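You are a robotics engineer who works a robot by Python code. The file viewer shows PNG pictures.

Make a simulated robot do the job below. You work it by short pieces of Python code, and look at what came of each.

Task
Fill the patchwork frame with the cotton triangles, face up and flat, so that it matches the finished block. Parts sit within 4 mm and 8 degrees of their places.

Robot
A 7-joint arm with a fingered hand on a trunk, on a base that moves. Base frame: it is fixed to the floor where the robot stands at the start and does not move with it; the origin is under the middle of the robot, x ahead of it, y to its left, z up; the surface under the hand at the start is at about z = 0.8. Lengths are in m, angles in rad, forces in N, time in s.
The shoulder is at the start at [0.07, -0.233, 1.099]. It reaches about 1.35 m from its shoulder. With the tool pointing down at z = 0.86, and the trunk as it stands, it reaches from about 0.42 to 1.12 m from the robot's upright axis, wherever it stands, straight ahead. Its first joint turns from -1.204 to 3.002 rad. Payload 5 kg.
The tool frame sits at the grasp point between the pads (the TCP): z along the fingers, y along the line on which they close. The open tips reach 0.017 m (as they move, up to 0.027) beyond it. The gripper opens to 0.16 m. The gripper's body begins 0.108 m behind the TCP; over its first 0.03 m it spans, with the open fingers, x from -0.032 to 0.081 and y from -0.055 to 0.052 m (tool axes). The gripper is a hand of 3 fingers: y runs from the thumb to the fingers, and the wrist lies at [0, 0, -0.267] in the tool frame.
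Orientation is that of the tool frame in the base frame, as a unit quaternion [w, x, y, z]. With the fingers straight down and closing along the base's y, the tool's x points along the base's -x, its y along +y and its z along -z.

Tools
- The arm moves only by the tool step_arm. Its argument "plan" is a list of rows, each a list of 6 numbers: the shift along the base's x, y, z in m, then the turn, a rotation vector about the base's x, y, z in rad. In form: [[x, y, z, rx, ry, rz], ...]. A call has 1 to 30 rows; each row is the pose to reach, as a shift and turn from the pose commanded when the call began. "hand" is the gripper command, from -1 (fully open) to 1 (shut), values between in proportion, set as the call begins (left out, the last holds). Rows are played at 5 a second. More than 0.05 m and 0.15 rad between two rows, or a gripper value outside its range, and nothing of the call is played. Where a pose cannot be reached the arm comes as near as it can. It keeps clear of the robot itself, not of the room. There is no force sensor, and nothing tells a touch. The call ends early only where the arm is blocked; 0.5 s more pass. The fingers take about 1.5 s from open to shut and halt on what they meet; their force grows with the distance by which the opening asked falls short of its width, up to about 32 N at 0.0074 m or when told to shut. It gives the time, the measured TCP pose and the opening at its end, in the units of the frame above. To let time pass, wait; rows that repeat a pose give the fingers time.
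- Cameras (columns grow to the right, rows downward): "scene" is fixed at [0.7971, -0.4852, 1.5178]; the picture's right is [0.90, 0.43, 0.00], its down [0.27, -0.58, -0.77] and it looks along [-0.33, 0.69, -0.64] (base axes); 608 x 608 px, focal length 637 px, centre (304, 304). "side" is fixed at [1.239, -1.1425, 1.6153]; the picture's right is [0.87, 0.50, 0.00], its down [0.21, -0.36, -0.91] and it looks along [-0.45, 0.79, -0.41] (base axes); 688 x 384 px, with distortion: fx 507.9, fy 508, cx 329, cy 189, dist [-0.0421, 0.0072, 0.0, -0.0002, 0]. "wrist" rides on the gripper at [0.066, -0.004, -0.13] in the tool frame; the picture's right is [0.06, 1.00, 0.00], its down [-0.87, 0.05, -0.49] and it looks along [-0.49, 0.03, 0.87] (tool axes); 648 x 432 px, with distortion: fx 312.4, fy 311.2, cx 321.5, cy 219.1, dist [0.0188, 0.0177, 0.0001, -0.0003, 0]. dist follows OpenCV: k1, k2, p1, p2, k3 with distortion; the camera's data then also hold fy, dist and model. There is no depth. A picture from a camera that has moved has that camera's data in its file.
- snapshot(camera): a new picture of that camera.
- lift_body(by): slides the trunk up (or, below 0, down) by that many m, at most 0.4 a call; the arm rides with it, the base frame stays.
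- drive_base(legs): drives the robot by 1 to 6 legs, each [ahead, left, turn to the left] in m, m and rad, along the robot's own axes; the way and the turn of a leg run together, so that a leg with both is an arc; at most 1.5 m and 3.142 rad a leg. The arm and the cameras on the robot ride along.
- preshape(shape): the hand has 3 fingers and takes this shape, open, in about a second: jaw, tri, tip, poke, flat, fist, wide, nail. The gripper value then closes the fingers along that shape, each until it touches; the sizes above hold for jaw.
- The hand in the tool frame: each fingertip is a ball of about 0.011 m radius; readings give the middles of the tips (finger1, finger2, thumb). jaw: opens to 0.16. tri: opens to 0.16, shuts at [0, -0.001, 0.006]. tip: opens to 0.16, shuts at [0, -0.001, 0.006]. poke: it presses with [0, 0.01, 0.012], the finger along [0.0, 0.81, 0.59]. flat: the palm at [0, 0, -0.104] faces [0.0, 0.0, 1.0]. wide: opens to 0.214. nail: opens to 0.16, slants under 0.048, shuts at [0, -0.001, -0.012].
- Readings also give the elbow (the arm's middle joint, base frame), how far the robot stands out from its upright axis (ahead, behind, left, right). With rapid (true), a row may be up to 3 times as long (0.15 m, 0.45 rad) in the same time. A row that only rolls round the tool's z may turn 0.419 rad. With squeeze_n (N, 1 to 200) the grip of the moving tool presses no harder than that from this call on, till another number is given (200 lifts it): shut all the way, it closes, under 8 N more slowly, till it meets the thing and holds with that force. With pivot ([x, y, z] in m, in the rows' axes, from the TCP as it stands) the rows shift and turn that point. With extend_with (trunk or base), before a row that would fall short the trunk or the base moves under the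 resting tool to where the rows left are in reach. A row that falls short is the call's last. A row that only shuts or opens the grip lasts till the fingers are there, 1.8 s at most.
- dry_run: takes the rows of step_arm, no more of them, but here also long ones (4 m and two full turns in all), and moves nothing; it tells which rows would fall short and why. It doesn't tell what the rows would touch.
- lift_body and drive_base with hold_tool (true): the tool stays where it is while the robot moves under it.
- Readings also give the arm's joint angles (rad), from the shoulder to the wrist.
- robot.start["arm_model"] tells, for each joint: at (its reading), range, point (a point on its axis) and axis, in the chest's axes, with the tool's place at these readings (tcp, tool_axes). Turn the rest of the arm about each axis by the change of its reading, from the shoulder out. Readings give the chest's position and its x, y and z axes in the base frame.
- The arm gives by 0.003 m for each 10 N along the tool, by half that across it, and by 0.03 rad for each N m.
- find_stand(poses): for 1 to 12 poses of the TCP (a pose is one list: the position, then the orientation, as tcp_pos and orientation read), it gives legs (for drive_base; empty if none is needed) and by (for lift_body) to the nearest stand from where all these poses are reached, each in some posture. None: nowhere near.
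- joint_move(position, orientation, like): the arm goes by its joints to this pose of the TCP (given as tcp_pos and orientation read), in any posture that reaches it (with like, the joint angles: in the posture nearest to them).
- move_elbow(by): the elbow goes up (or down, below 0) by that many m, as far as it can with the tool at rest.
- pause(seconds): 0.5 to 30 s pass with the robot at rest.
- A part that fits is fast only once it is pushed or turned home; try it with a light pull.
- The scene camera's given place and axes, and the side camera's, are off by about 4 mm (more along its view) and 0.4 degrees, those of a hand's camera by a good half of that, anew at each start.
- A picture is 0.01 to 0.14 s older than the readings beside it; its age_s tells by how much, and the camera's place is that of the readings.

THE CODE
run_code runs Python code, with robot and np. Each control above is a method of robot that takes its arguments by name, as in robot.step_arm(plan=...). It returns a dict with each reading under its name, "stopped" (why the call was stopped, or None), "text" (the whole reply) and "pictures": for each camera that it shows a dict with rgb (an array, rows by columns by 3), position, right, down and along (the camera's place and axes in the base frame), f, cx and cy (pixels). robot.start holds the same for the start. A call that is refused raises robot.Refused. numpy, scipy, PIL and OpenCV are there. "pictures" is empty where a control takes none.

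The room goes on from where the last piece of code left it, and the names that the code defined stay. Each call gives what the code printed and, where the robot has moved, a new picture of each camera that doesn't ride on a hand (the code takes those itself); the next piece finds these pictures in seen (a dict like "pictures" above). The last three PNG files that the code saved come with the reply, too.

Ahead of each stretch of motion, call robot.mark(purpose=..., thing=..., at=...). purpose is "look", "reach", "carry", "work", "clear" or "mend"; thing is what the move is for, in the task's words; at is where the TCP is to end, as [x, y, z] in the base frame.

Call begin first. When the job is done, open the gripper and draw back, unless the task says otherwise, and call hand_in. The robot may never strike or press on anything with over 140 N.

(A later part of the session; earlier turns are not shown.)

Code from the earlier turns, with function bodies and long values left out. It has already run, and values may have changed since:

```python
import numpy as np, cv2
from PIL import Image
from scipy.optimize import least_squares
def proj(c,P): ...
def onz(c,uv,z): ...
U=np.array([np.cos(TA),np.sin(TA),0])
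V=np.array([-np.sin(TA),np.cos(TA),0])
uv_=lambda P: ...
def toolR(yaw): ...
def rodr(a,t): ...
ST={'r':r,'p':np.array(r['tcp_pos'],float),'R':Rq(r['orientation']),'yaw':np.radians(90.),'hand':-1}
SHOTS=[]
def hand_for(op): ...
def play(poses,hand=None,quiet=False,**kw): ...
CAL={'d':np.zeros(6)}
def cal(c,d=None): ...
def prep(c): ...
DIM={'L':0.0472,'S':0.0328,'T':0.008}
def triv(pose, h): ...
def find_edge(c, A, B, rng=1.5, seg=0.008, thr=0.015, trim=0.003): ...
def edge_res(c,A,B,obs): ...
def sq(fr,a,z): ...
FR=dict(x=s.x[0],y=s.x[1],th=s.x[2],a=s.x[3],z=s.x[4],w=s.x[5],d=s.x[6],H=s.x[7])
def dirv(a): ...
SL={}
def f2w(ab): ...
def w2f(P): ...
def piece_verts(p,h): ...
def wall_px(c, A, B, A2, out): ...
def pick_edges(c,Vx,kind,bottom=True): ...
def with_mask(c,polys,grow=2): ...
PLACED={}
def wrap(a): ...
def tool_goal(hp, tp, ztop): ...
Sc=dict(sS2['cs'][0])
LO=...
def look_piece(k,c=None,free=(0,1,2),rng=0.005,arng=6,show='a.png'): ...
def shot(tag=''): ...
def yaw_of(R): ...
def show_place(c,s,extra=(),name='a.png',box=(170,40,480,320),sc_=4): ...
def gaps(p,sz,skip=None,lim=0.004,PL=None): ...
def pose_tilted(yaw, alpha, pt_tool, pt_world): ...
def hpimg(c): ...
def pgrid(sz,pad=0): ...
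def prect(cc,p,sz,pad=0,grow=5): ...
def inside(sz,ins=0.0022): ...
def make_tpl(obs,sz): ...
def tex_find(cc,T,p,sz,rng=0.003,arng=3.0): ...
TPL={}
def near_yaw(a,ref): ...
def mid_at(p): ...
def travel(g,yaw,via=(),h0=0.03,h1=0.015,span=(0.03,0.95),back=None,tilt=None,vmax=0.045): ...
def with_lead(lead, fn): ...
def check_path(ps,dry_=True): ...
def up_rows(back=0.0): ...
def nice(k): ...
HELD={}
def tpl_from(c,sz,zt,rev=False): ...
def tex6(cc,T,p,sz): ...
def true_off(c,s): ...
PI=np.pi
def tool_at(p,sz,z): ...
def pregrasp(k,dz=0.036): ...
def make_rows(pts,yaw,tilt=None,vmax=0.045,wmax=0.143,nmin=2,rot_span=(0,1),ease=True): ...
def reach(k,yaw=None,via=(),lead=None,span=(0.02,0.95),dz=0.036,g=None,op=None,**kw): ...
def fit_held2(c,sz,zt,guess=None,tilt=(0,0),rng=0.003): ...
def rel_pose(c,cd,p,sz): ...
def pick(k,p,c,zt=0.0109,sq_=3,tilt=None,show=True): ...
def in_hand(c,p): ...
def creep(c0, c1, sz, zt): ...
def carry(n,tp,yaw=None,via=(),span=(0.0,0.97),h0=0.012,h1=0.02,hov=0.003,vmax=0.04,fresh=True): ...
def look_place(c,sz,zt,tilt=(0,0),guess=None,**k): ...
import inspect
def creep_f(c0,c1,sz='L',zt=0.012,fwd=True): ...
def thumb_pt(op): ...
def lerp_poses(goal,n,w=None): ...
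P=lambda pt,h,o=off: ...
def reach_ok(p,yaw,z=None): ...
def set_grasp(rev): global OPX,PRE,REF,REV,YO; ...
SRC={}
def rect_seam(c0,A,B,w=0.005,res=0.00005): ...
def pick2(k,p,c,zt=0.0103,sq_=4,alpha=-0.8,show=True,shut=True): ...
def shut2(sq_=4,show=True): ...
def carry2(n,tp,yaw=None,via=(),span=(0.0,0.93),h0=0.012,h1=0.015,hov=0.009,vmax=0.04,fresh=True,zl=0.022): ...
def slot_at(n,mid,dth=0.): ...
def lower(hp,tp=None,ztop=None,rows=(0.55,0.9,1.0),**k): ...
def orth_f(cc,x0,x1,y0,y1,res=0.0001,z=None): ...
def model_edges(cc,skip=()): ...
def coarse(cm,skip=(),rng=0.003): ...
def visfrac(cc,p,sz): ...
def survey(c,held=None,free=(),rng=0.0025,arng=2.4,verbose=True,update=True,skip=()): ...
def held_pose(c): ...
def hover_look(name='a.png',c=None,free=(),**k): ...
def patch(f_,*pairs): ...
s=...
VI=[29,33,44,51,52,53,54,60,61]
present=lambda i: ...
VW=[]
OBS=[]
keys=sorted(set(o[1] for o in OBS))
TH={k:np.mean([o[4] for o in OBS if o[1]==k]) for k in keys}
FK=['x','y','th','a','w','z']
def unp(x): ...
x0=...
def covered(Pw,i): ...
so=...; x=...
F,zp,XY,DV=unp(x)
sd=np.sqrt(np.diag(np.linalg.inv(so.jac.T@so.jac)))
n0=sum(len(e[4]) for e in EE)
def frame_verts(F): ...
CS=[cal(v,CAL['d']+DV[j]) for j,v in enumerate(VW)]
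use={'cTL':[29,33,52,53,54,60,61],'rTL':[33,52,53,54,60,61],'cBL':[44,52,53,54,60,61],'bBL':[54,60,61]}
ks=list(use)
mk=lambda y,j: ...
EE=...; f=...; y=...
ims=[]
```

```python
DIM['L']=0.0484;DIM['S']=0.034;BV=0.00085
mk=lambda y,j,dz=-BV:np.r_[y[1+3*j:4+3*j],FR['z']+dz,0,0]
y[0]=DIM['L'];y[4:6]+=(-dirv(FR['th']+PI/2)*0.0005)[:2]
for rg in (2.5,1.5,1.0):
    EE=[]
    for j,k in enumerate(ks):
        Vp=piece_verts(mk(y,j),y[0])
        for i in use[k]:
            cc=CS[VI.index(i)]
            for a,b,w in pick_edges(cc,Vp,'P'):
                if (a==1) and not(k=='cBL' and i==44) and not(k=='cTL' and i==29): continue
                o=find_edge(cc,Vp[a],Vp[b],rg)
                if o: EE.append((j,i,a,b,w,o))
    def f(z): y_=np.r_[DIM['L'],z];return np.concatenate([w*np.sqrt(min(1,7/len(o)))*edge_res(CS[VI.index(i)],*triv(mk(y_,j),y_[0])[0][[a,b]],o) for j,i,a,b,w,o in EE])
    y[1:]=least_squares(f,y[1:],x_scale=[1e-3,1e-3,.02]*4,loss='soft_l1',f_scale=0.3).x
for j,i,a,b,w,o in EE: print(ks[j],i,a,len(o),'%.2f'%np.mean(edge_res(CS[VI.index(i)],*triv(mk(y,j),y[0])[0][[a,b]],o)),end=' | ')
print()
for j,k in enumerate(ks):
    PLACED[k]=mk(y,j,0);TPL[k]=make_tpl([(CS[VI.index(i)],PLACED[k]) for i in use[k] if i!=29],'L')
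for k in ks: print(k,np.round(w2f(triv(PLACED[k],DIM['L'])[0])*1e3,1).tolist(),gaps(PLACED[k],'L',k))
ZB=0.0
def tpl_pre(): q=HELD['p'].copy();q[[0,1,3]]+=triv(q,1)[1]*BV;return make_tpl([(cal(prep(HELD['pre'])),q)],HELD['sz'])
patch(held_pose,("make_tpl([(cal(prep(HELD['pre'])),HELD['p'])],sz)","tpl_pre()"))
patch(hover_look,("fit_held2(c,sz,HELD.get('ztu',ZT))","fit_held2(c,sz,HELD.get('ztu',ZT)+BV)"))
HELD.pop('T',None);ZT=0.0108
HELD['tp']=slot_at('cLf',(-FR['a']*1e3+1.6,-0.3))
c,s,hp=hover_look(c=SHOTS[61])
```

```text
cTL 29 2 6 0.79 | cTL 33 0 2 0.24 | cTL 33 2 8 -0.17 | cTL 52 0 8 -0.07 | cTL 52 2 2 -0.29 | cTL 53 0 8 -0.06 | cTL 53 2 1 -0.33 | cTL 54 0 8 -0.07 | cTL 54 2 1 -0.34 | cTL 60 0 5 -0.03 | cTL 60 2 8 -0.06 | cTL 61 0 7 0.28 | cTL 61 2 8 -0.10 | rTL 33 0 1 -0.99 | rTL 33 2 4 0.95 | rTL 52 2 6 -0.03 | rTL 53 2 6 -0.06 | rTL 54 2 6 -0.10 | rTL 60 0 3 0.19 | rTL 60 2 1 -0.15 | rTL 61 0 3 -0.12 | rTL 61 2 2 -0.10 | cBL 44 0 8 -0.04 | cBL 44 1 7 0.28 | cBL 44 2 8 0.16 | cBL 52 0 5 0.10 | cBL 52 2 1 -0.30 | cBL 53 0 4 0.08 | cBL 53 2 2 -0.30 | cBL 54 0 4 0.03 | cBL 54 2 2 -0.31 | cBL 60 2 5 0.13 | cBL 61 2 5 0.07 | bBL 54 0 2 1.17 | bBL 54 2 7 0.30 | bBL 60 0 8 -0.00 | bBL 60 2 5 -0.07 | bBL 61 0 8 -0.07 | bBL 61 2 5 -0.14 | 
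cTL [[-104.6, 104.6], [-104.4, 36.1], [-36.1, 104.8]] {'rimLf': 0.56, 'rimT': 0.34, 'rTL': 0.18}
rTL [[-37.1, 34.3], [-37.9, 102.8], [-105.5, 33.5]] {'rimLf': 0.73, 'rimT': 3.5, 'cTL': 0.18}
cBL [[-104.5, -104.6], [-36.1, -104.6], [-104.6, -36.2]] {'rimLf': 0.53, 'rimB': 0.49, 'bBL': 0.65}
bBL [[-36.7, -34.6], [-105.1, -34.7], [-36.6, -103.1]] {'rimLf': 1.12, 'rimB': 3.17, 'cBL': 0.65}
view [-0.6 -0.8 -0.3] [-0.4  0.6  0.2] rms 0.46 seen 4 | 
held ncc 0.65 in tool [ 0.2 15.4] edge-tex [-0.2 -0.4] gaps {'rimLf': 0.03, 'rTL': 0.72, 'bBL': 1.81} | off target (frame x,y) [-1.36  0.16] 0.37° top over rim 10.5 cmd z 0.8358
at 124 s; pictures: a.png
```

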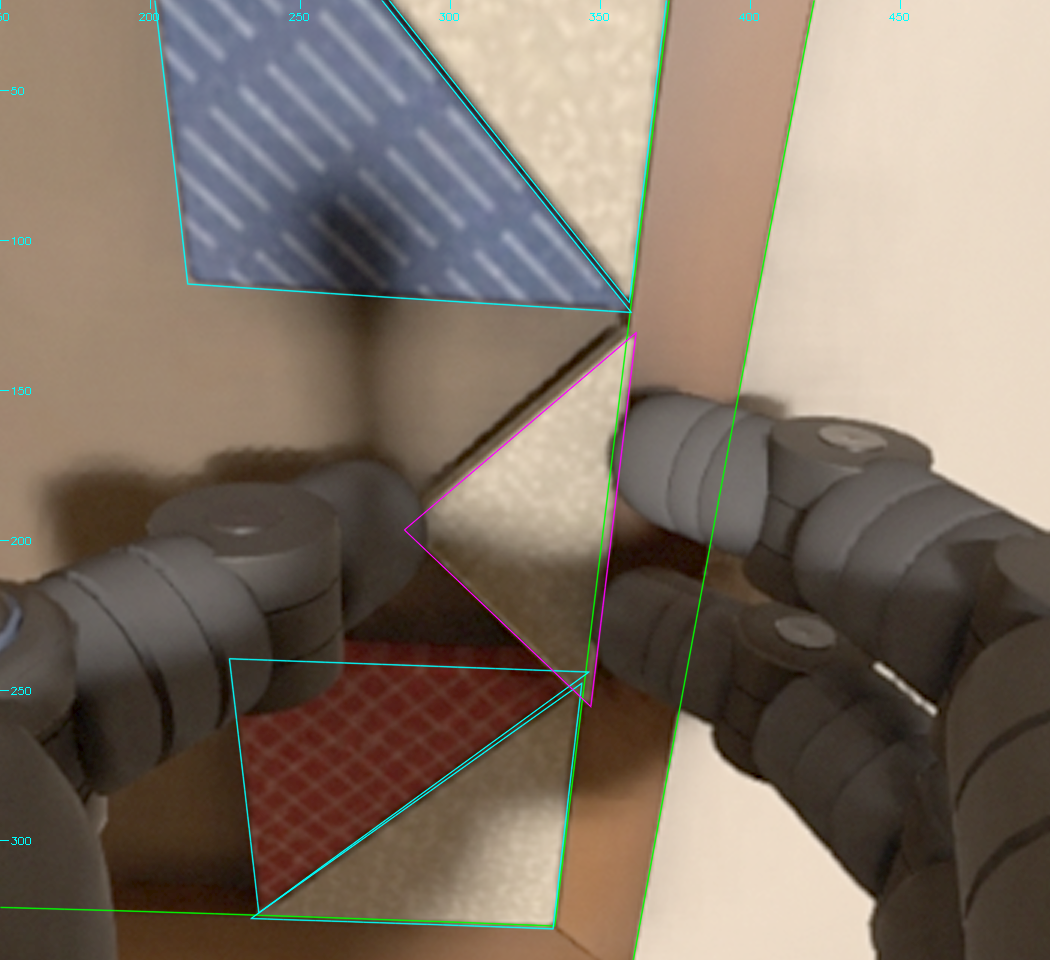

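```python
ZR=0.0222
def nudge(hp,tp=None,dz=0.,gain=1.0,**k):
    tp=HELD['tp'] if tp is None else tp;HELD['tp']=tp
    g,yw=tool_goal(hp,tp,hp[3]+dz);g=ST['p']+(g-ST['p'])*gain;R=toolR(yw)@rodr([1.,0,0],np.radians(HELD['alpha']))
    r=play([(g,R,yw)],quiet=True);print('opening',r['opening'],'t',r['time_s']);return hover_look(**k)
c,s,hp=nudge(hp,slot_at('cLf',(-FR['a']*1e3+2.0,-0.35),0.2))
```

```text
opening 0.0288 t 124.5
view [ 0.2  0.  -0.2] [-0.7  0.4  0. ] rms 0.38 seen 4 | 
held ncc 0.65 in tool [ 0.2 15.4] edge-tex [-0.2 -0.5] gaps {'rimLf': 1.61, 'cTL': 3.72, 'rTL': -0.11, 'bBL': 2.4} | off target (frame x,y) [-0.18  0.89] 0.17° top over rim 10.8 cmd z 0.8358
at 125 s; pictures: scene, side, a.png
```

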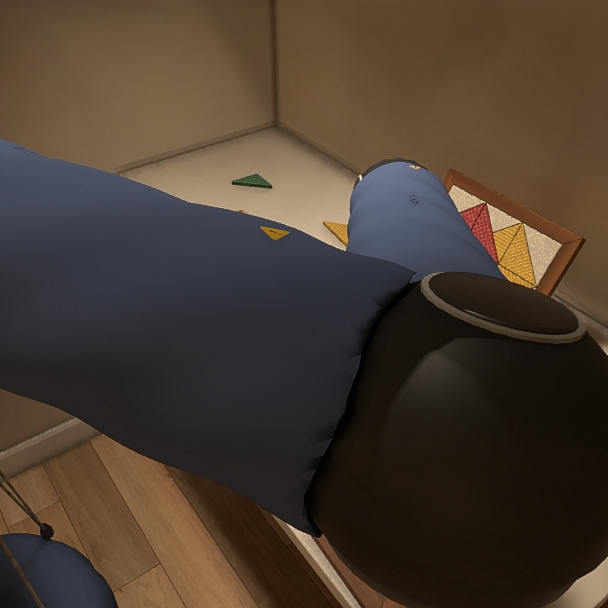

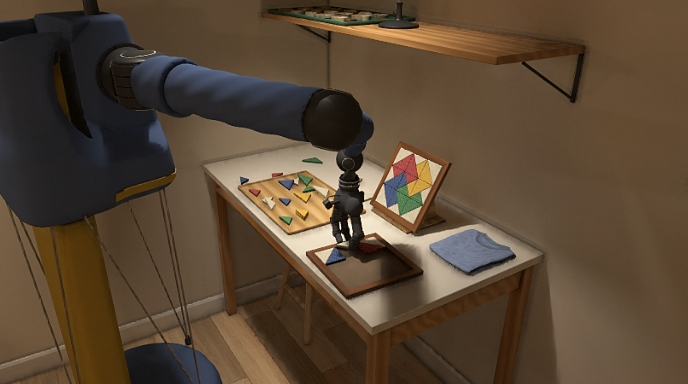

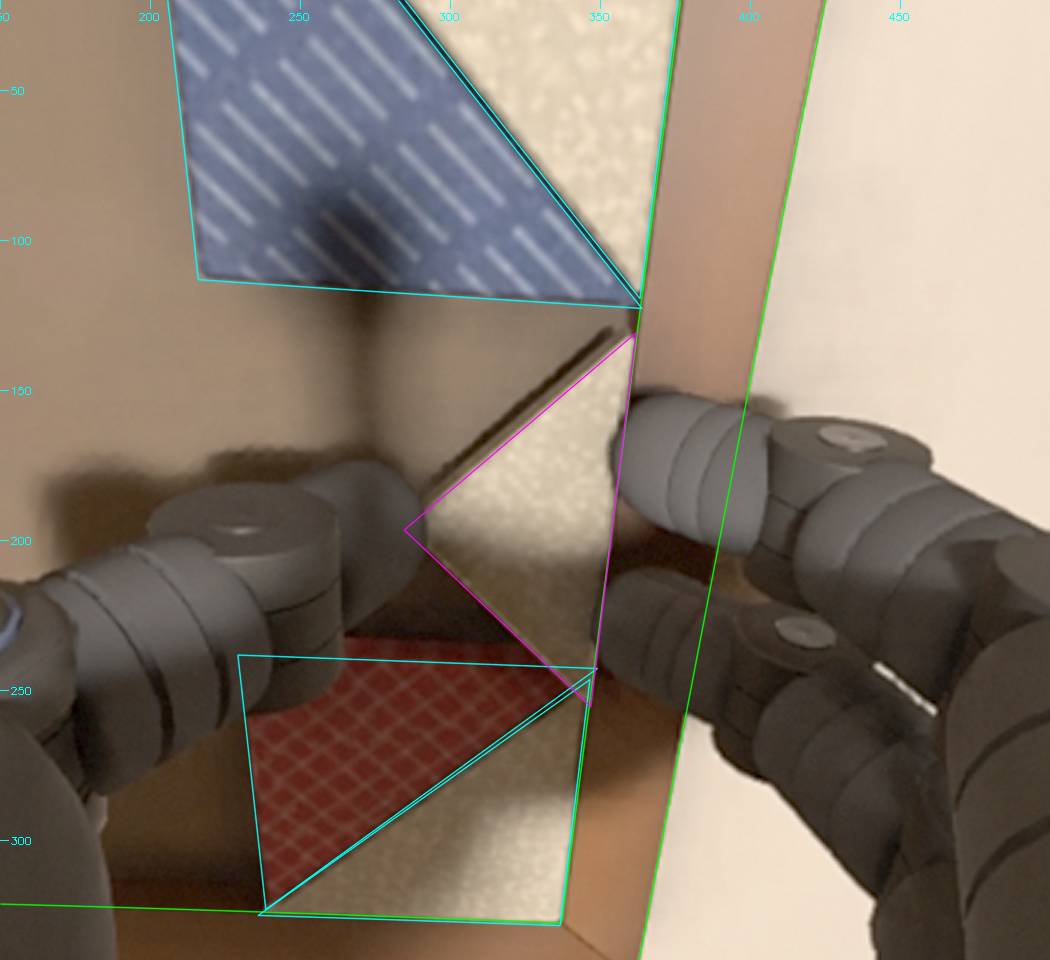

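```python
c,s,hp=nudge(hp,slot_at('cLf',(-FR['a']*1e3+1.9,-0.55),0.3),name=None)
```

```text
opening 0.0288 t 124.9
view [-0.9 -0.7 -0.9] [-0.1  0.8 -0.2] rms 0.48 seen 4 | 
held ncc 0.65 in tool [ 0.2 15.4] edge-tex [-0.2 -0.5] gaps {'rimLf': 2.13, 'rTL': 1.1, 'bBL': 1.3} | off target (frame x,y) [ 0.43 -0.02] 0.05° top over rim 10.3 cmd z 0.8358
at 125 s; pictures: scene, side
```

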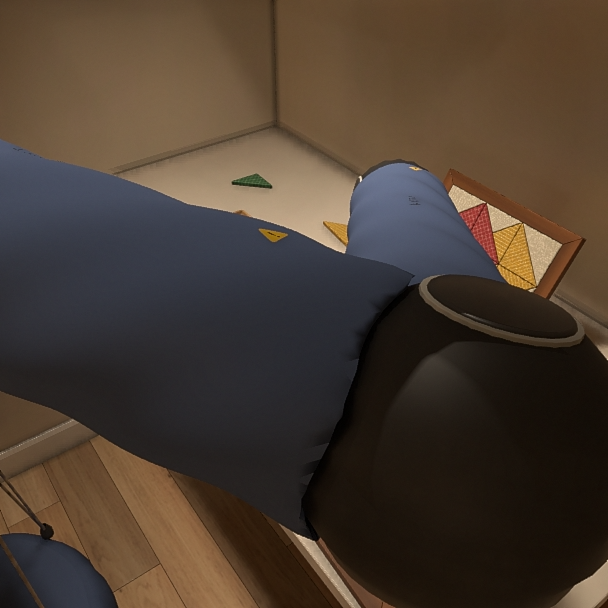

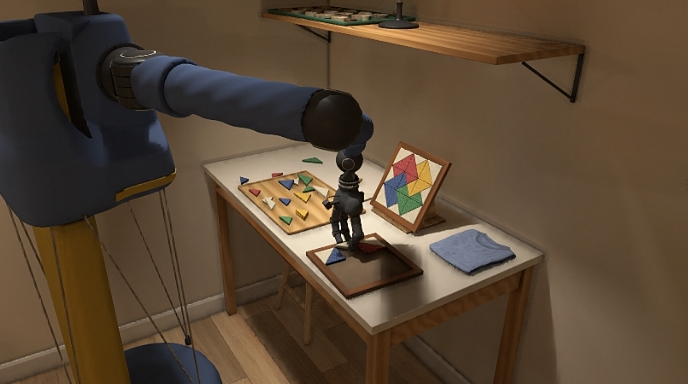

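```python
DROPS=[]
def release(op=0.046,name='a.png',free=()):
    n,sz,hp=HELD['n'],HELD['sz'],HELD['hp']
    r=play([(ST['p'],ST['R'],ST['yaw'])],hand=hand_for(op),quiet=True);c=shot('rel '+n)
    PLACED[n]=np.r_[hp[:3],FR['z'],0,0];TPL[n]=HELD['T']
    s=survey(c,free=(n,)+tuple(free));q6,n6,zs=tex6(s['cs'][0],TPL[n],PLACED[n],sz)
    d=toolR(ST['yaw']).T@np.r_[triv(PLACED[n],DIM[sz])[0].mean(0)[:2]-triv(hp,DIM[sz])[0].mean(0)[:2],0]
    print('opening',r['opening'],'t',r['time_s'],'landed - aimed (tool x,y)',np.round(d[:2]*1e3,2),'%.2f°'%np.degrees(wrap(PLACED[n][2]-hp[2])),'ncc %.2f'%s['NC'].get(n,0),'| 6dof ncc %.2f corner heights'%n6,zs)
    DROPS.append((n,REV,d[:2]*1e3));HELD['rel']=c
    if name: show_place(c,s,[],name,box=(150,20,500,340),sc_=3)
    return c,s
c,s=release()
```

```text
view [-0.9 -0.7 -1. ] [-0.   1.2 -0.3] rms 0.39 seen 5 | *cLf moved(-0.2,-0.2,1.4°) v1.00 n0.79
   cLf off nominal [ 1.6 -0.7] 1.8° {'rimLf': 1.19, 'rTL': 1.55, 'bBL': 0.85}
opening 0.0458 t 126.1 landed - aimed (tool x,y) [0.19 0.16] 1.41° ncc 0.79 | 6dof ncc 0.79 corner heights [ 0.1 -0.2  0.2]
at 126 s; pictures: scene, side, a.png
```

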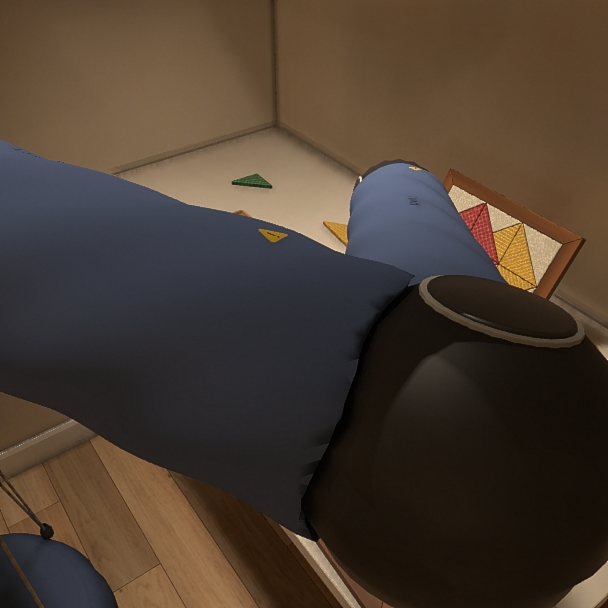

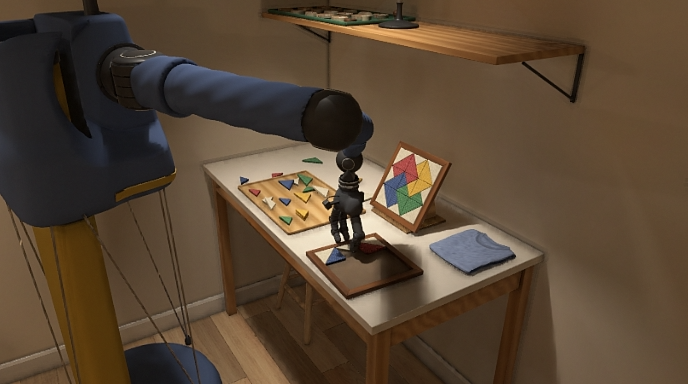

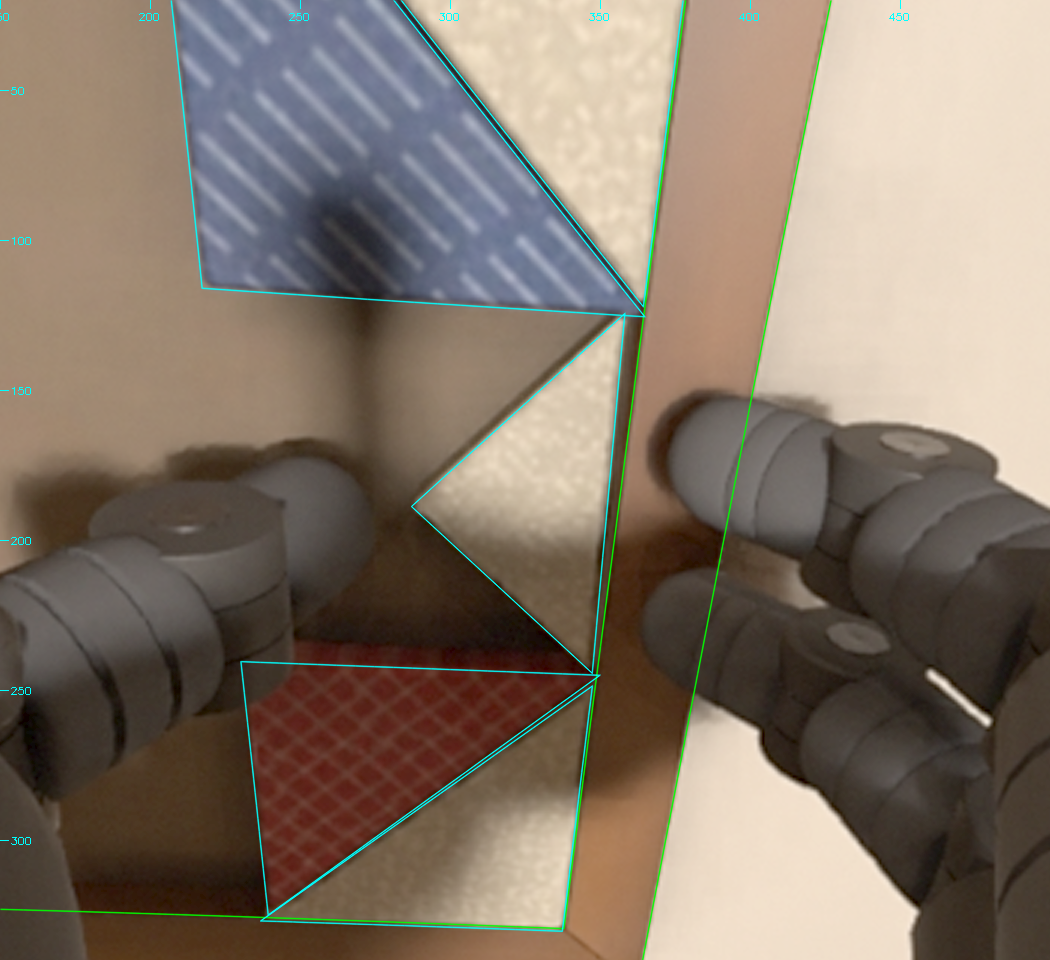

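```python
def fw(xy,h=0.): P_=f2w(np.array(xy,float)*1e-3);return np.array([P_[0],P_[1],FR['z']+h*1e-3])
def tpose(xy,h=7.3,yaw=None,al=-10,op=None,off=None):
    op=ST['r']['opening'] if op is None else op
    return pose_tilted(ST['yaw'] if yaw is None else yaw,np.radians(al),thumb_pt(op),fw(xy,h)-(OFF if off is None else off))
def thumb_at(c,s):
    cc=s['cs'][0];t=c['tcp']+(np.array(cc['position'])-cal(c)['position'])+c['Rt']@thumb_pt(c['opening']);return np.r_[w2f(t)*1e3,(t[2]-FR['z'])*1e3].round(1)
def verts(k): return np.round(w2f(triv(PLACED[k],DIM[SL[k]['sz']])[0])*1e3,1).tolist()
def after(tag,free,name='a.png',box=(120,20,520,380)):
    c=shot(tag);s=survey(c,free=free);print('thumb',thumb_at(c,s),'off',np.round(true_off(c,s)*1e3,1),np.round(c['tips']*1e3,1).tolist(),'t',ST['r']['time_s'])
    for k in free: print('  ',k,verts(k))
    if name: show_place(c,s,[],name,box=box,sc_=2.6)
    return c,s
print('thumb',thumb_at(c,s),'off',np.round(true_off(c,s)*1e3,1));OFF=true_off(c,s)*0.6
robot.mark(purpose='work',thing='large blue triangle: push it tight into its corner',at=[float(x) for x in tpose((-70.5,-27.5))[0]])
ps=[tpose((-58,-9),16,al=-5),tpose((-67,-18),10),tpose((-72.5,-22.5)),tpose((-71.8,-25.6)),tpose((-70.2,-27.8))]
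r=play(ps,quiet=True)
c,s=after('push bBL 3',('bBL','cBL'))
```

```text
thumb [-52.5  -1.2  15.7] off [ 0.7  0.2 -0.9]
view [ 0.7 -0.3 -0.1] [ 0.2  0.2 -0.9] rms 0.61 seen 5 | *cBL moved(0.0,-0.4,0.1°) v0.98 n0.82; *bBL moved(0.6,-1.8,0.4°) v0.98 n0.80
   bBL off nominal [-0.6 -1. ] 0.5° {'rimLf': 1.61, 'rimB': 1.51, 'cBL': -0.13, 'cLf': 2.9}
   cBL off nominal [ 0.  -0.5] 0.2° {'rimLf': 0.45, 'rimB': 0.04, 'bBL': -0.13}
thumb [-69.6 -27.6   7.4] off [ 1.   0.1 -0.6] [[15.0, 33.5, 5.7], [-14.9, 33.3, 6.1], [0.1, -34.9, 5.1]] t 127.4
   bBL [[-36.2, -36.3], [-104.7, -36.9], [-35.6, -104.7]]
   cBL [[-104.4, -105.1], [-36.0, -104.8], [-104.7, -36.6]]
at 127 s; pictures: scene, side, a.png
```

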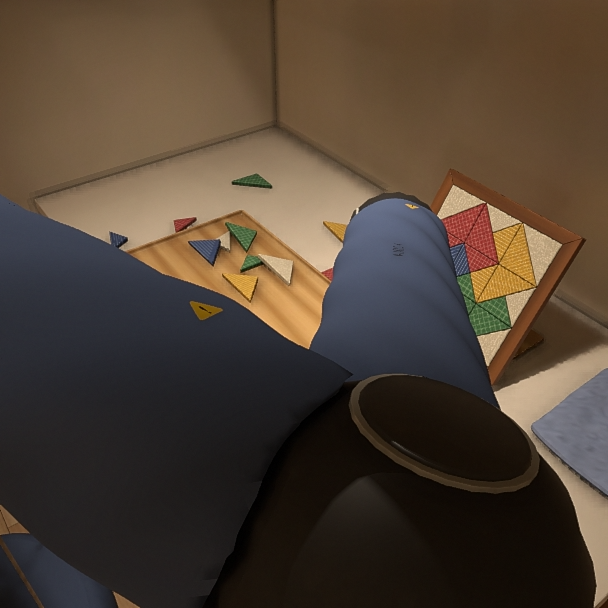

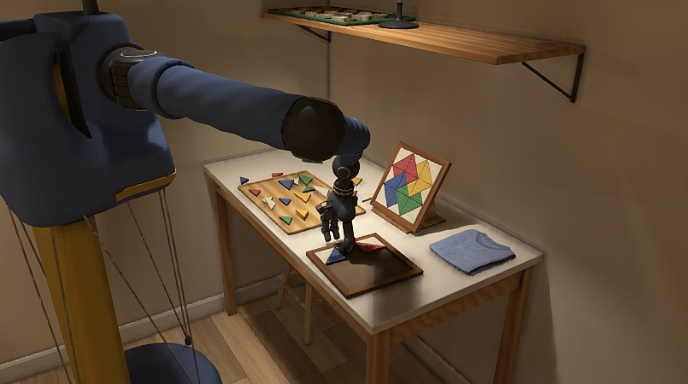

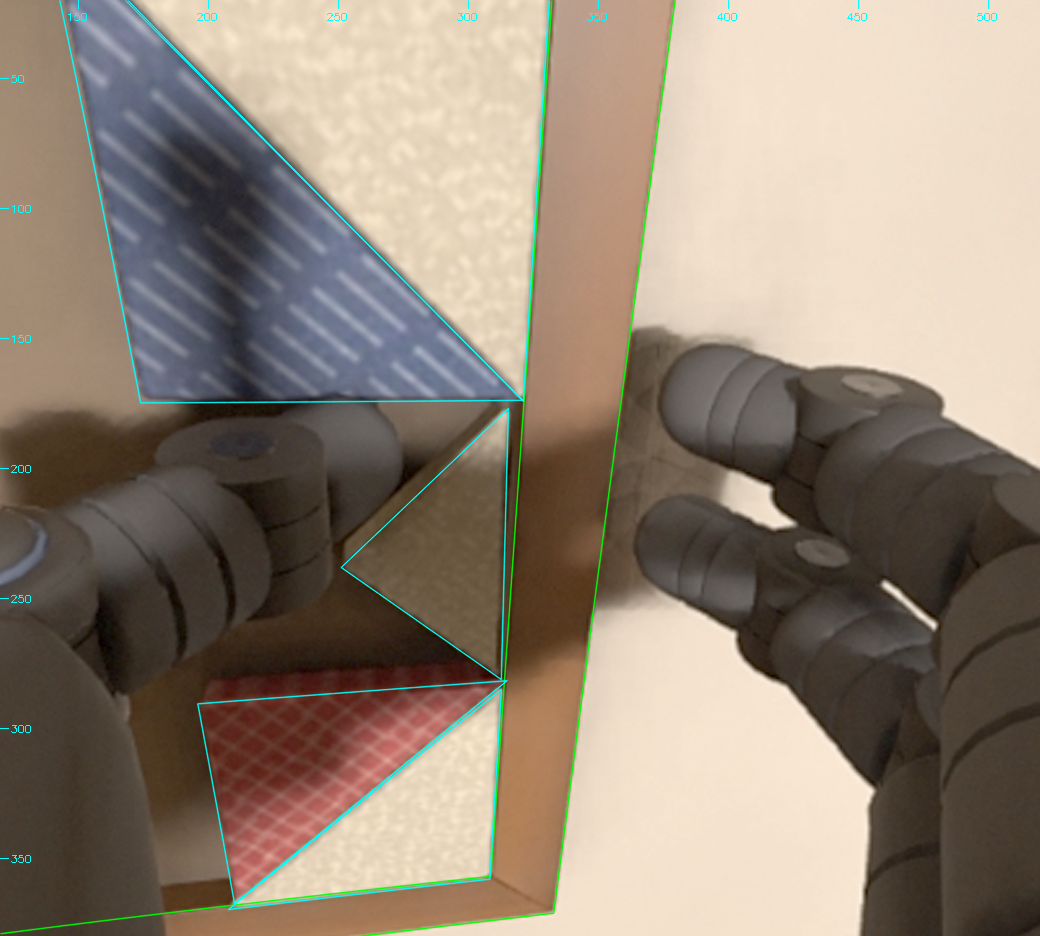

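```python
OFF=np.array([0.0006,0.0001,-0.0006])
robot.mark(purpose='work',thing='large red triangle: push it tight into its corner',at=[float(x) for x in tpose((-70.5,28))[0]])
ps=[tpose((-65,-21),8.5),tpose((-53,-8),9),tpose((-53,7),9),tpose((-64,19),8),tpose((-72,22.5)),tpose((-71.8,25.4)),tpose((-70.3,28.2))]
r=play(ps,quiet=True)
c,s=after('push rTL 2',('rTL','cTL','cLf'))
```

```text
view [ 0.5 -1.3 -1. ] [-0.6  0.5 -0.7] rms 0.40 seen 3 | *cTL moved(-0.2,0.3,-0.4°) v1.00 n0.82; rTL NOT FOUND vis 0.13 ncc 0.00; *cLf moved(0.0,-0.0,-0.1°) v1.00 n0.84
   cTL off nominal [-0.2  0.2] -0.2° {'rimLf': 0.24, 'rimT': 0.32, 'rTL': 0.24}
   cLf off nominal [ 1.6 -0.8] 1.7° {'rimLf': 1.2, 'rTL': 1.61, 'bBL': 2.83}
thumb [-70.5  27.1   7.9] off [-0.2 -0.7 -0.2] [[15.0, 33.5, 5.7], [-14.9, 33.3, 6.1], [0.1, -34.9, 5.1]] t 129.3
   rTL [[-37.0, 34.2], [-37.9, 102.6], [-105.5, 33.3]]
   cTL [[-104.7, 104.8], [-104.9, 36.4], [-36.3, 104.6]]
   cLf [[-69.0, -0.1], [-104.0, 32.8], [-101.9, -35.1]]
at 129 s; pictures: scene, side, a.png
```

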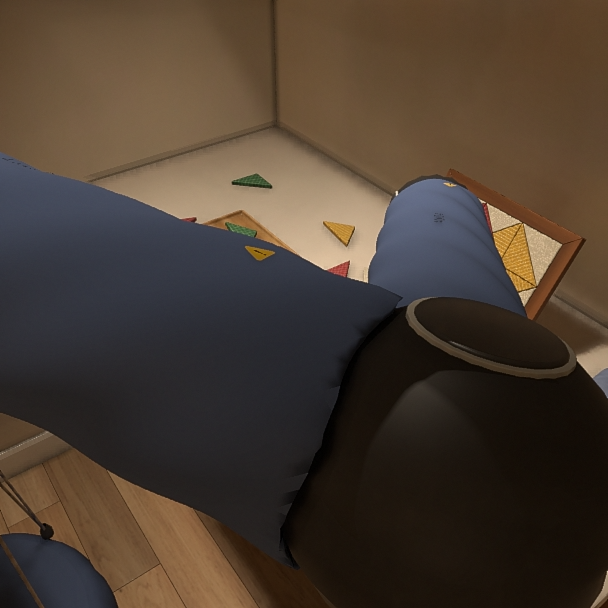

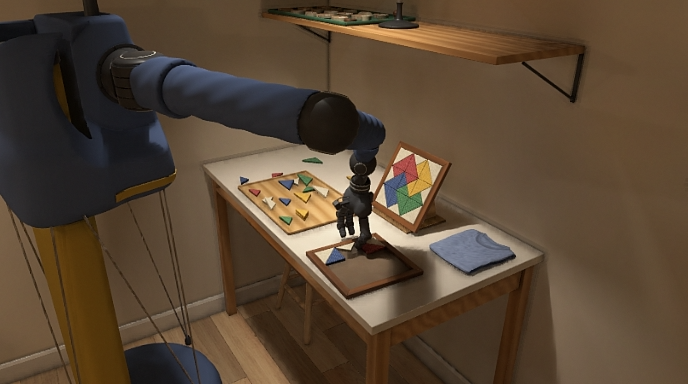

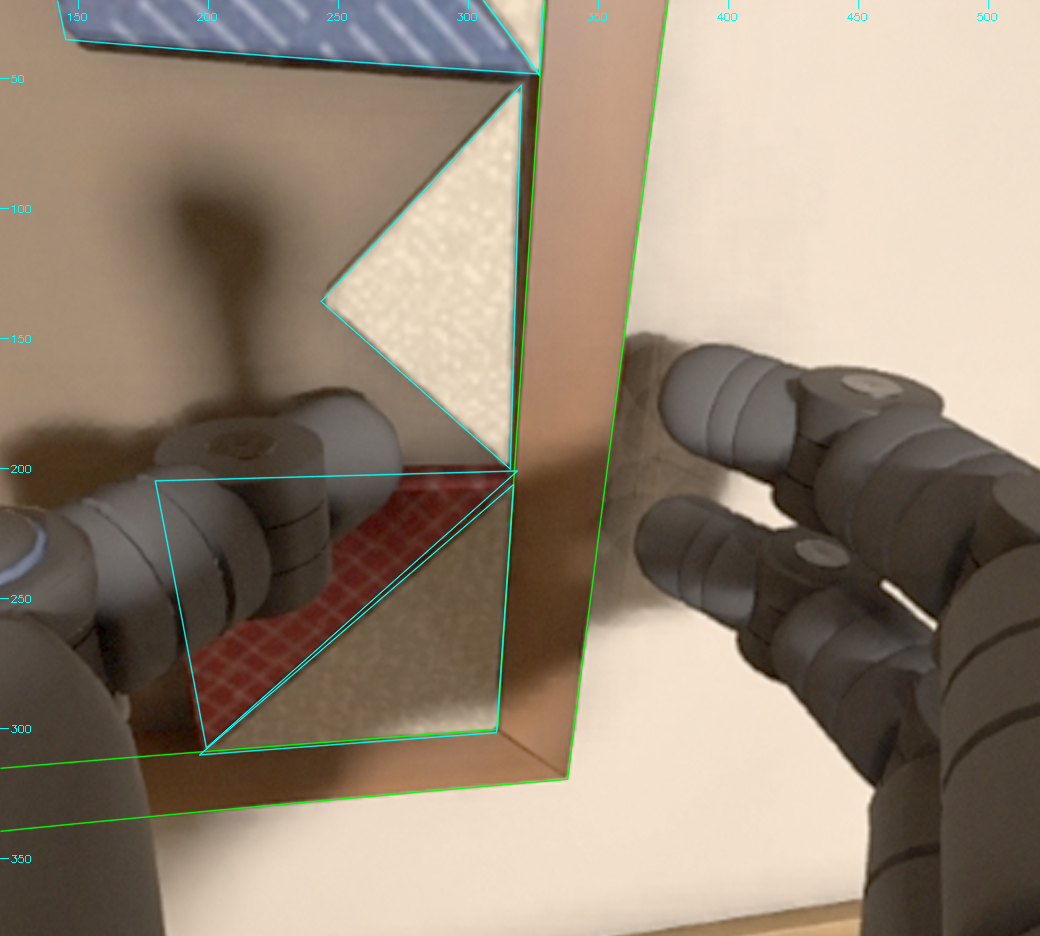

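```python
OFF=np.array([0.0004,-0.0001,-0.0005])
PLACED['rTL']=slot_at('rTL',(-70.4,70.1),0.3)
robot.mark(purpose='work',thing='small cream triangle: push it against the rim',at=[float(x) for x in tpose((-63.2,0))[0]])
ps=[tpose((-64,20),8.5),tpose((-55,8),8.5),tpose((-56.5,0.3)),tpose((-60.5,-0.1)),tpose((-63.2,-0.2))]
r=play(ps,quiet=True)
c,s=after('push cLf',('rTL','cLf'))
```

```text
view [ 0.2 -0.6 -0.5] [-0.   0.7 -1.1] rms 0.56 seen 5 | *rTL moved(-0.4,-0.4,-0.2°) v0.84 n0.92; *cLf moved(-2.1,0.3,-1.6°) v0.97 n0.81
   rTL off nominal [-1.1  0.1] 0.1° {'rimLf': 1.34, 'rimT': 2.23, 'cTL': 0.22, 'cLf': 3.31}
   cLf off nominal [-0.5 -0.5] 0.1° {'rimLf': 0.01, 'rTL': 3.31, 'bBL': 3.54}
thumb [-62.9  -1.1   8.3] off [ 0.1 -0.9  0.3] [[15.0, 33.5, 5.7], [-14.9, 33.3, 6.1], [0.1, -34.9, 5.1]] t 130.5
   rTL [[-36.5, 35.6], [-36.6, 104.0], [-104.9, 35.4]]
   cLf [[-71.0, -0.5], [-105.1, 33.5], [-105.0, -34.5]]
at 131 s; pictures: scene, side, a.png
```

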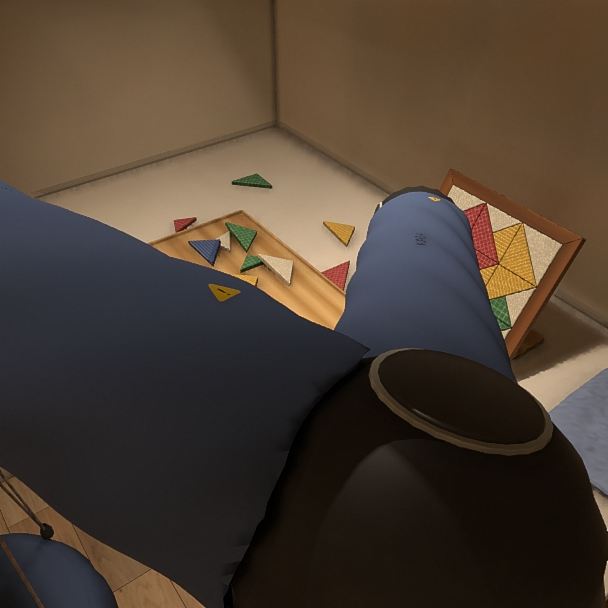

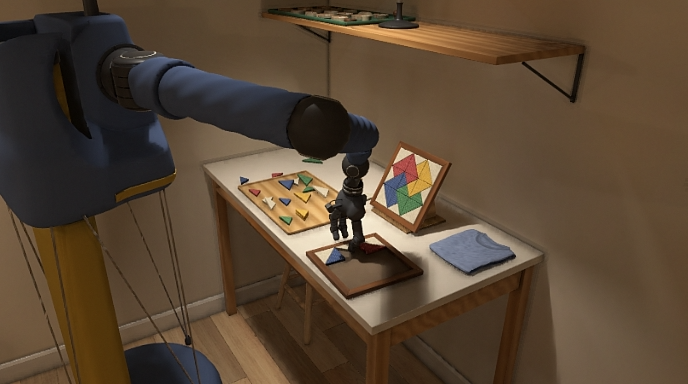

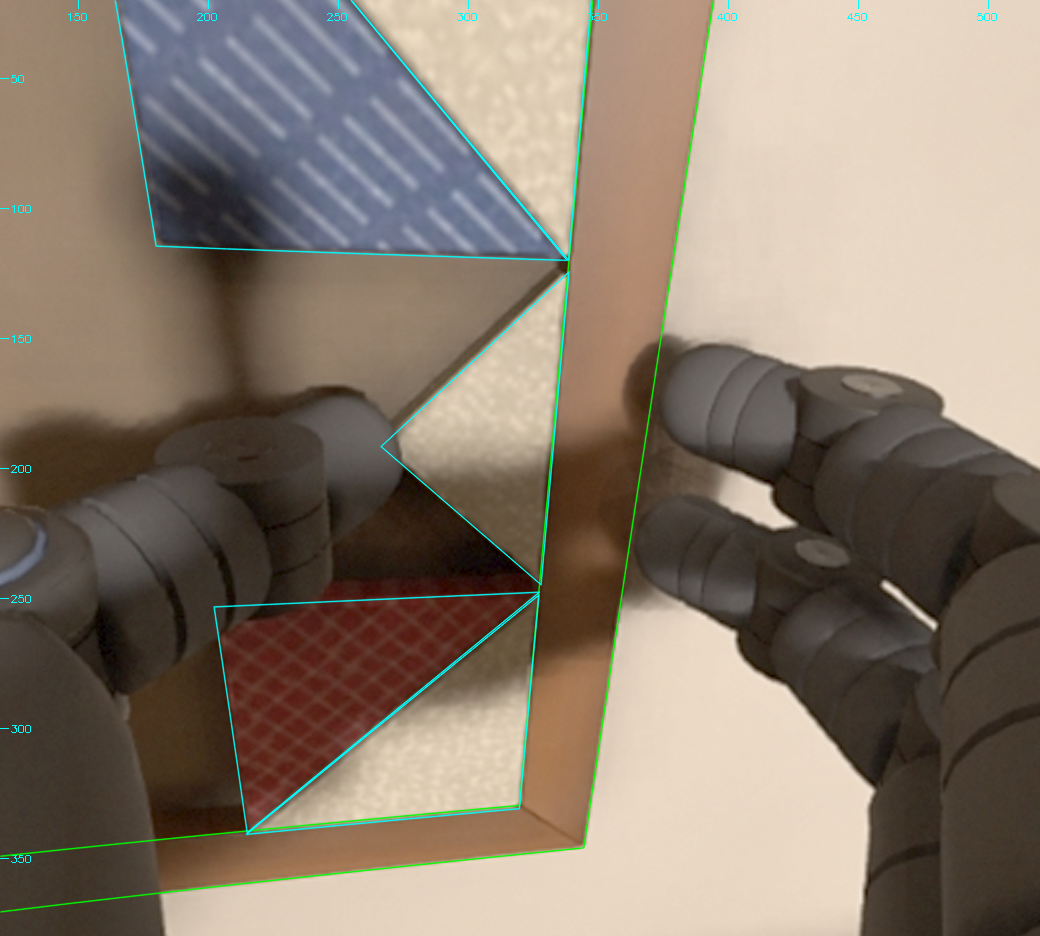

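```python
def lead_thumb(dxy=(3,0),up=0.012):
    d_=fw(dxy)-fw((0,0));return [(ST['p']+d_*0.7+[0,0,0.003],ST['R'],ST['yaw']),(ST['p']+d_+[0,0,up],ST['R'],ST['yaw'])]
print([np.round(uv_(onz(Sc,np.array(u_,float),0.811).ravel()),3) for u_ in ((107,259),(222,402),(377,322),(241,211))],np.round(uv_(LO['rS1'][[0,1,3]]),3))
ok=reach('rS1',lead=lead_thumb())
if ok: p,c=look_piece('rS1')
```

```text
[array([-0.084,  0.238,  0.811]), array([0.354, 0.226, 0.811]), array([0.359, 0.527, 0.811]), array([-0.076,  0.534,  0.811])] [-0.002  0.258  0.812]
yaw 148 -> 245
rows 18 block/wall clear [0.17, 0.33] z [0.836 0.845 0.852 0.863 0.853 0.848] zmax 0.863
t 134.6 tcp [0.1248, 0.2447, 0.8482] err mm [-1.   0.6 -0.2] mrad [-4.  1. -5.] open 0.0371 q [ 1.6   0.33 -1.93  2.11 -1.25 -0.15  0.3 ] elb [0.37 0.41 1.35] 
shelf 0.05
rS1 [0.1196 0.2287 65.3 deg z 0.8124 tilt 0.0 0.0] -> [0.1221 0.2291 65.0 deg z 0.8124 tilt 0.0 0.0] [5, 8, 5] 0.28 [0.14, 0.17, 0.08]
at 135 s; pictures: scene, side, a.png
```

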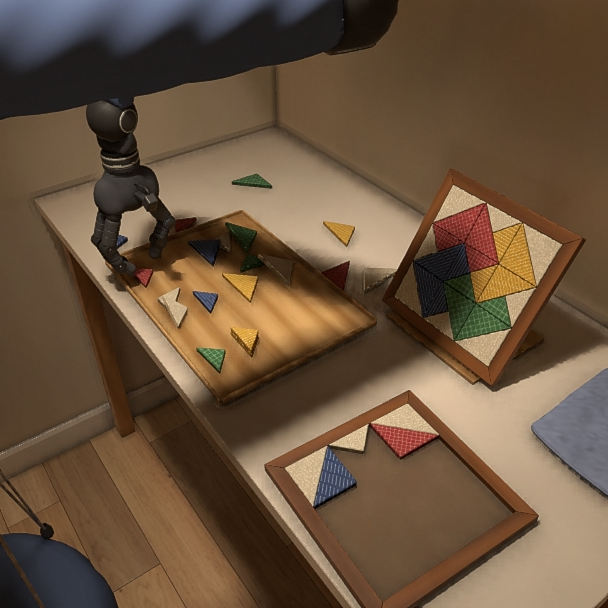

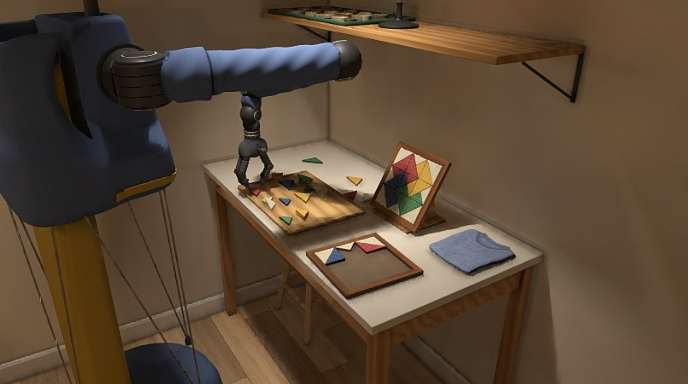

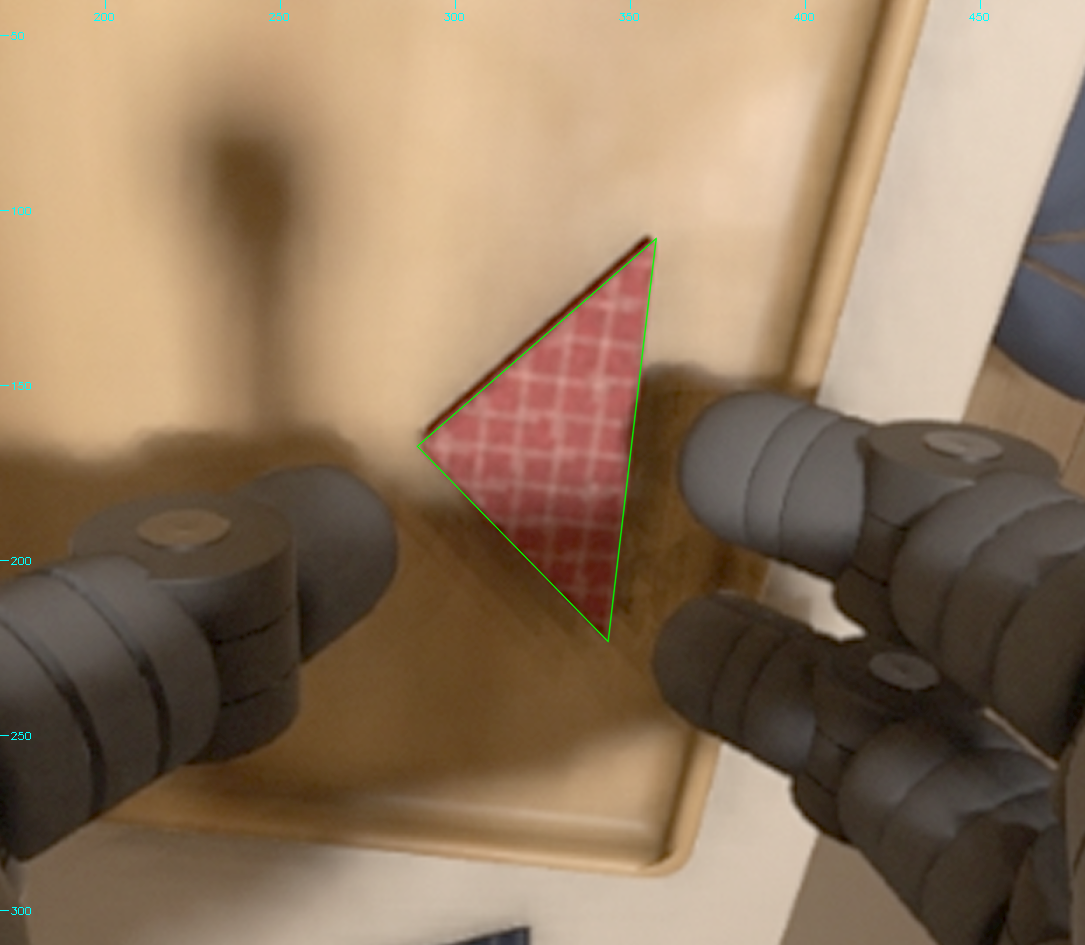

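```python
def orth_t(cc,u0,u1,v0,v1,z,res=0.0002):
    us=np.arange(u0,u1,res);vs=np.arange(v1,v0,-res);Uu,Vv=np.meshgrid(us,vs);Q=Uu[...,None]*U+Vv[...,None]*V;Q[...,2]=z
    uv=proj(cc,Q).astype(np.float32);im=(255*(cv2.remap(cc['rgb'],uv[...,0],uv[...,1],cv2.INTER_CUBIC)/255.)**0.7).astype(np.uint8)
    for u_ in np.arange(np.ceil(u0/0.01)*0.01,u1,0.01): x_=int((u_-u0)/res);cv2.line(im,(x_,0),(x_,6),(0,255,255));cv2.putText(im,'%d'%round(u_*1e3),(x_-10,18),0,0.33,(0,255,255)) if abs(u_/0.02-round(u_/0.02))<.01 else 0
    for v_ in np.arange(np.ceil(v0/0.01)*0.01,v1,0.01): y_=int((v1-v_)/res);cv2.line(im,(0,y_),(6,y_),(0,255,255));cv2.putText(im,'%d'%round(v_*1e3),(8,y_+4),0,0.33,(0,255,255))
    return im
Sc['rgb']=seen['scene']['rgb'];Sc.pop('G',None)
Image.fromarray(np.vstack([orth_t(cal(x_),-0.09,0.12,0.215,0.275,0.8124) for x_ in (SHOTS[55],c,Sc)])).save('a.png')
```

```text
at 135 s; pictures: a.png
```

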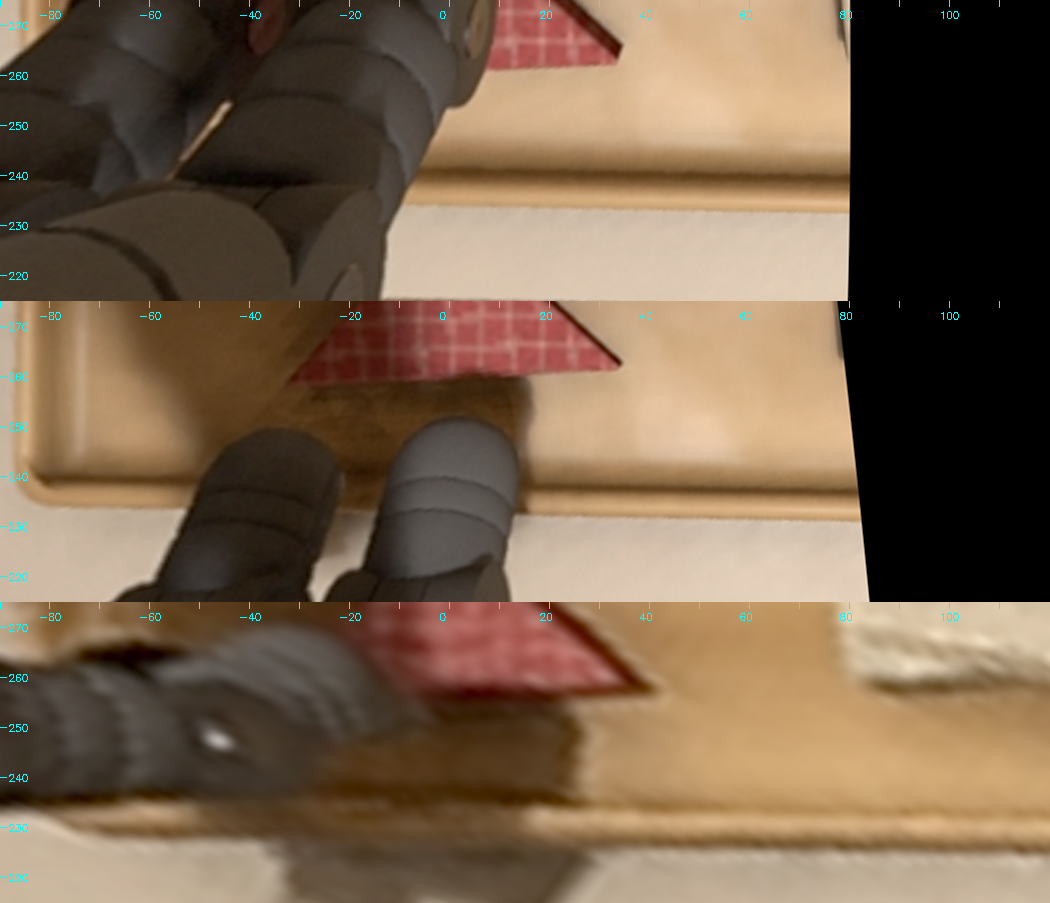

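```python
r=pick2('rS1',p,c)
```

```text
near: to go [-0.5 -0.7 -3.1] z bias 0.2 off [-0.6  1.3  0.2]
down: in tool [ 0.7 16.7 11.6] give 1.33 op 0.0338 [[14.8, 27.5, 7.8], [-14.7, 27.7, 6.1], [0.1, -27.3, 3.8]] cmd z over top 10.3
shut 0.0272 (want 0.0287) [[14.8, 24.8, 6.3], [-15.8, 24.5, 6.1], [-0.4, -27.1, 5.4]] in tool [ 0.7 15.6 12.4] t 137.2
at 137 s; pictures: scene, side, a.png
```

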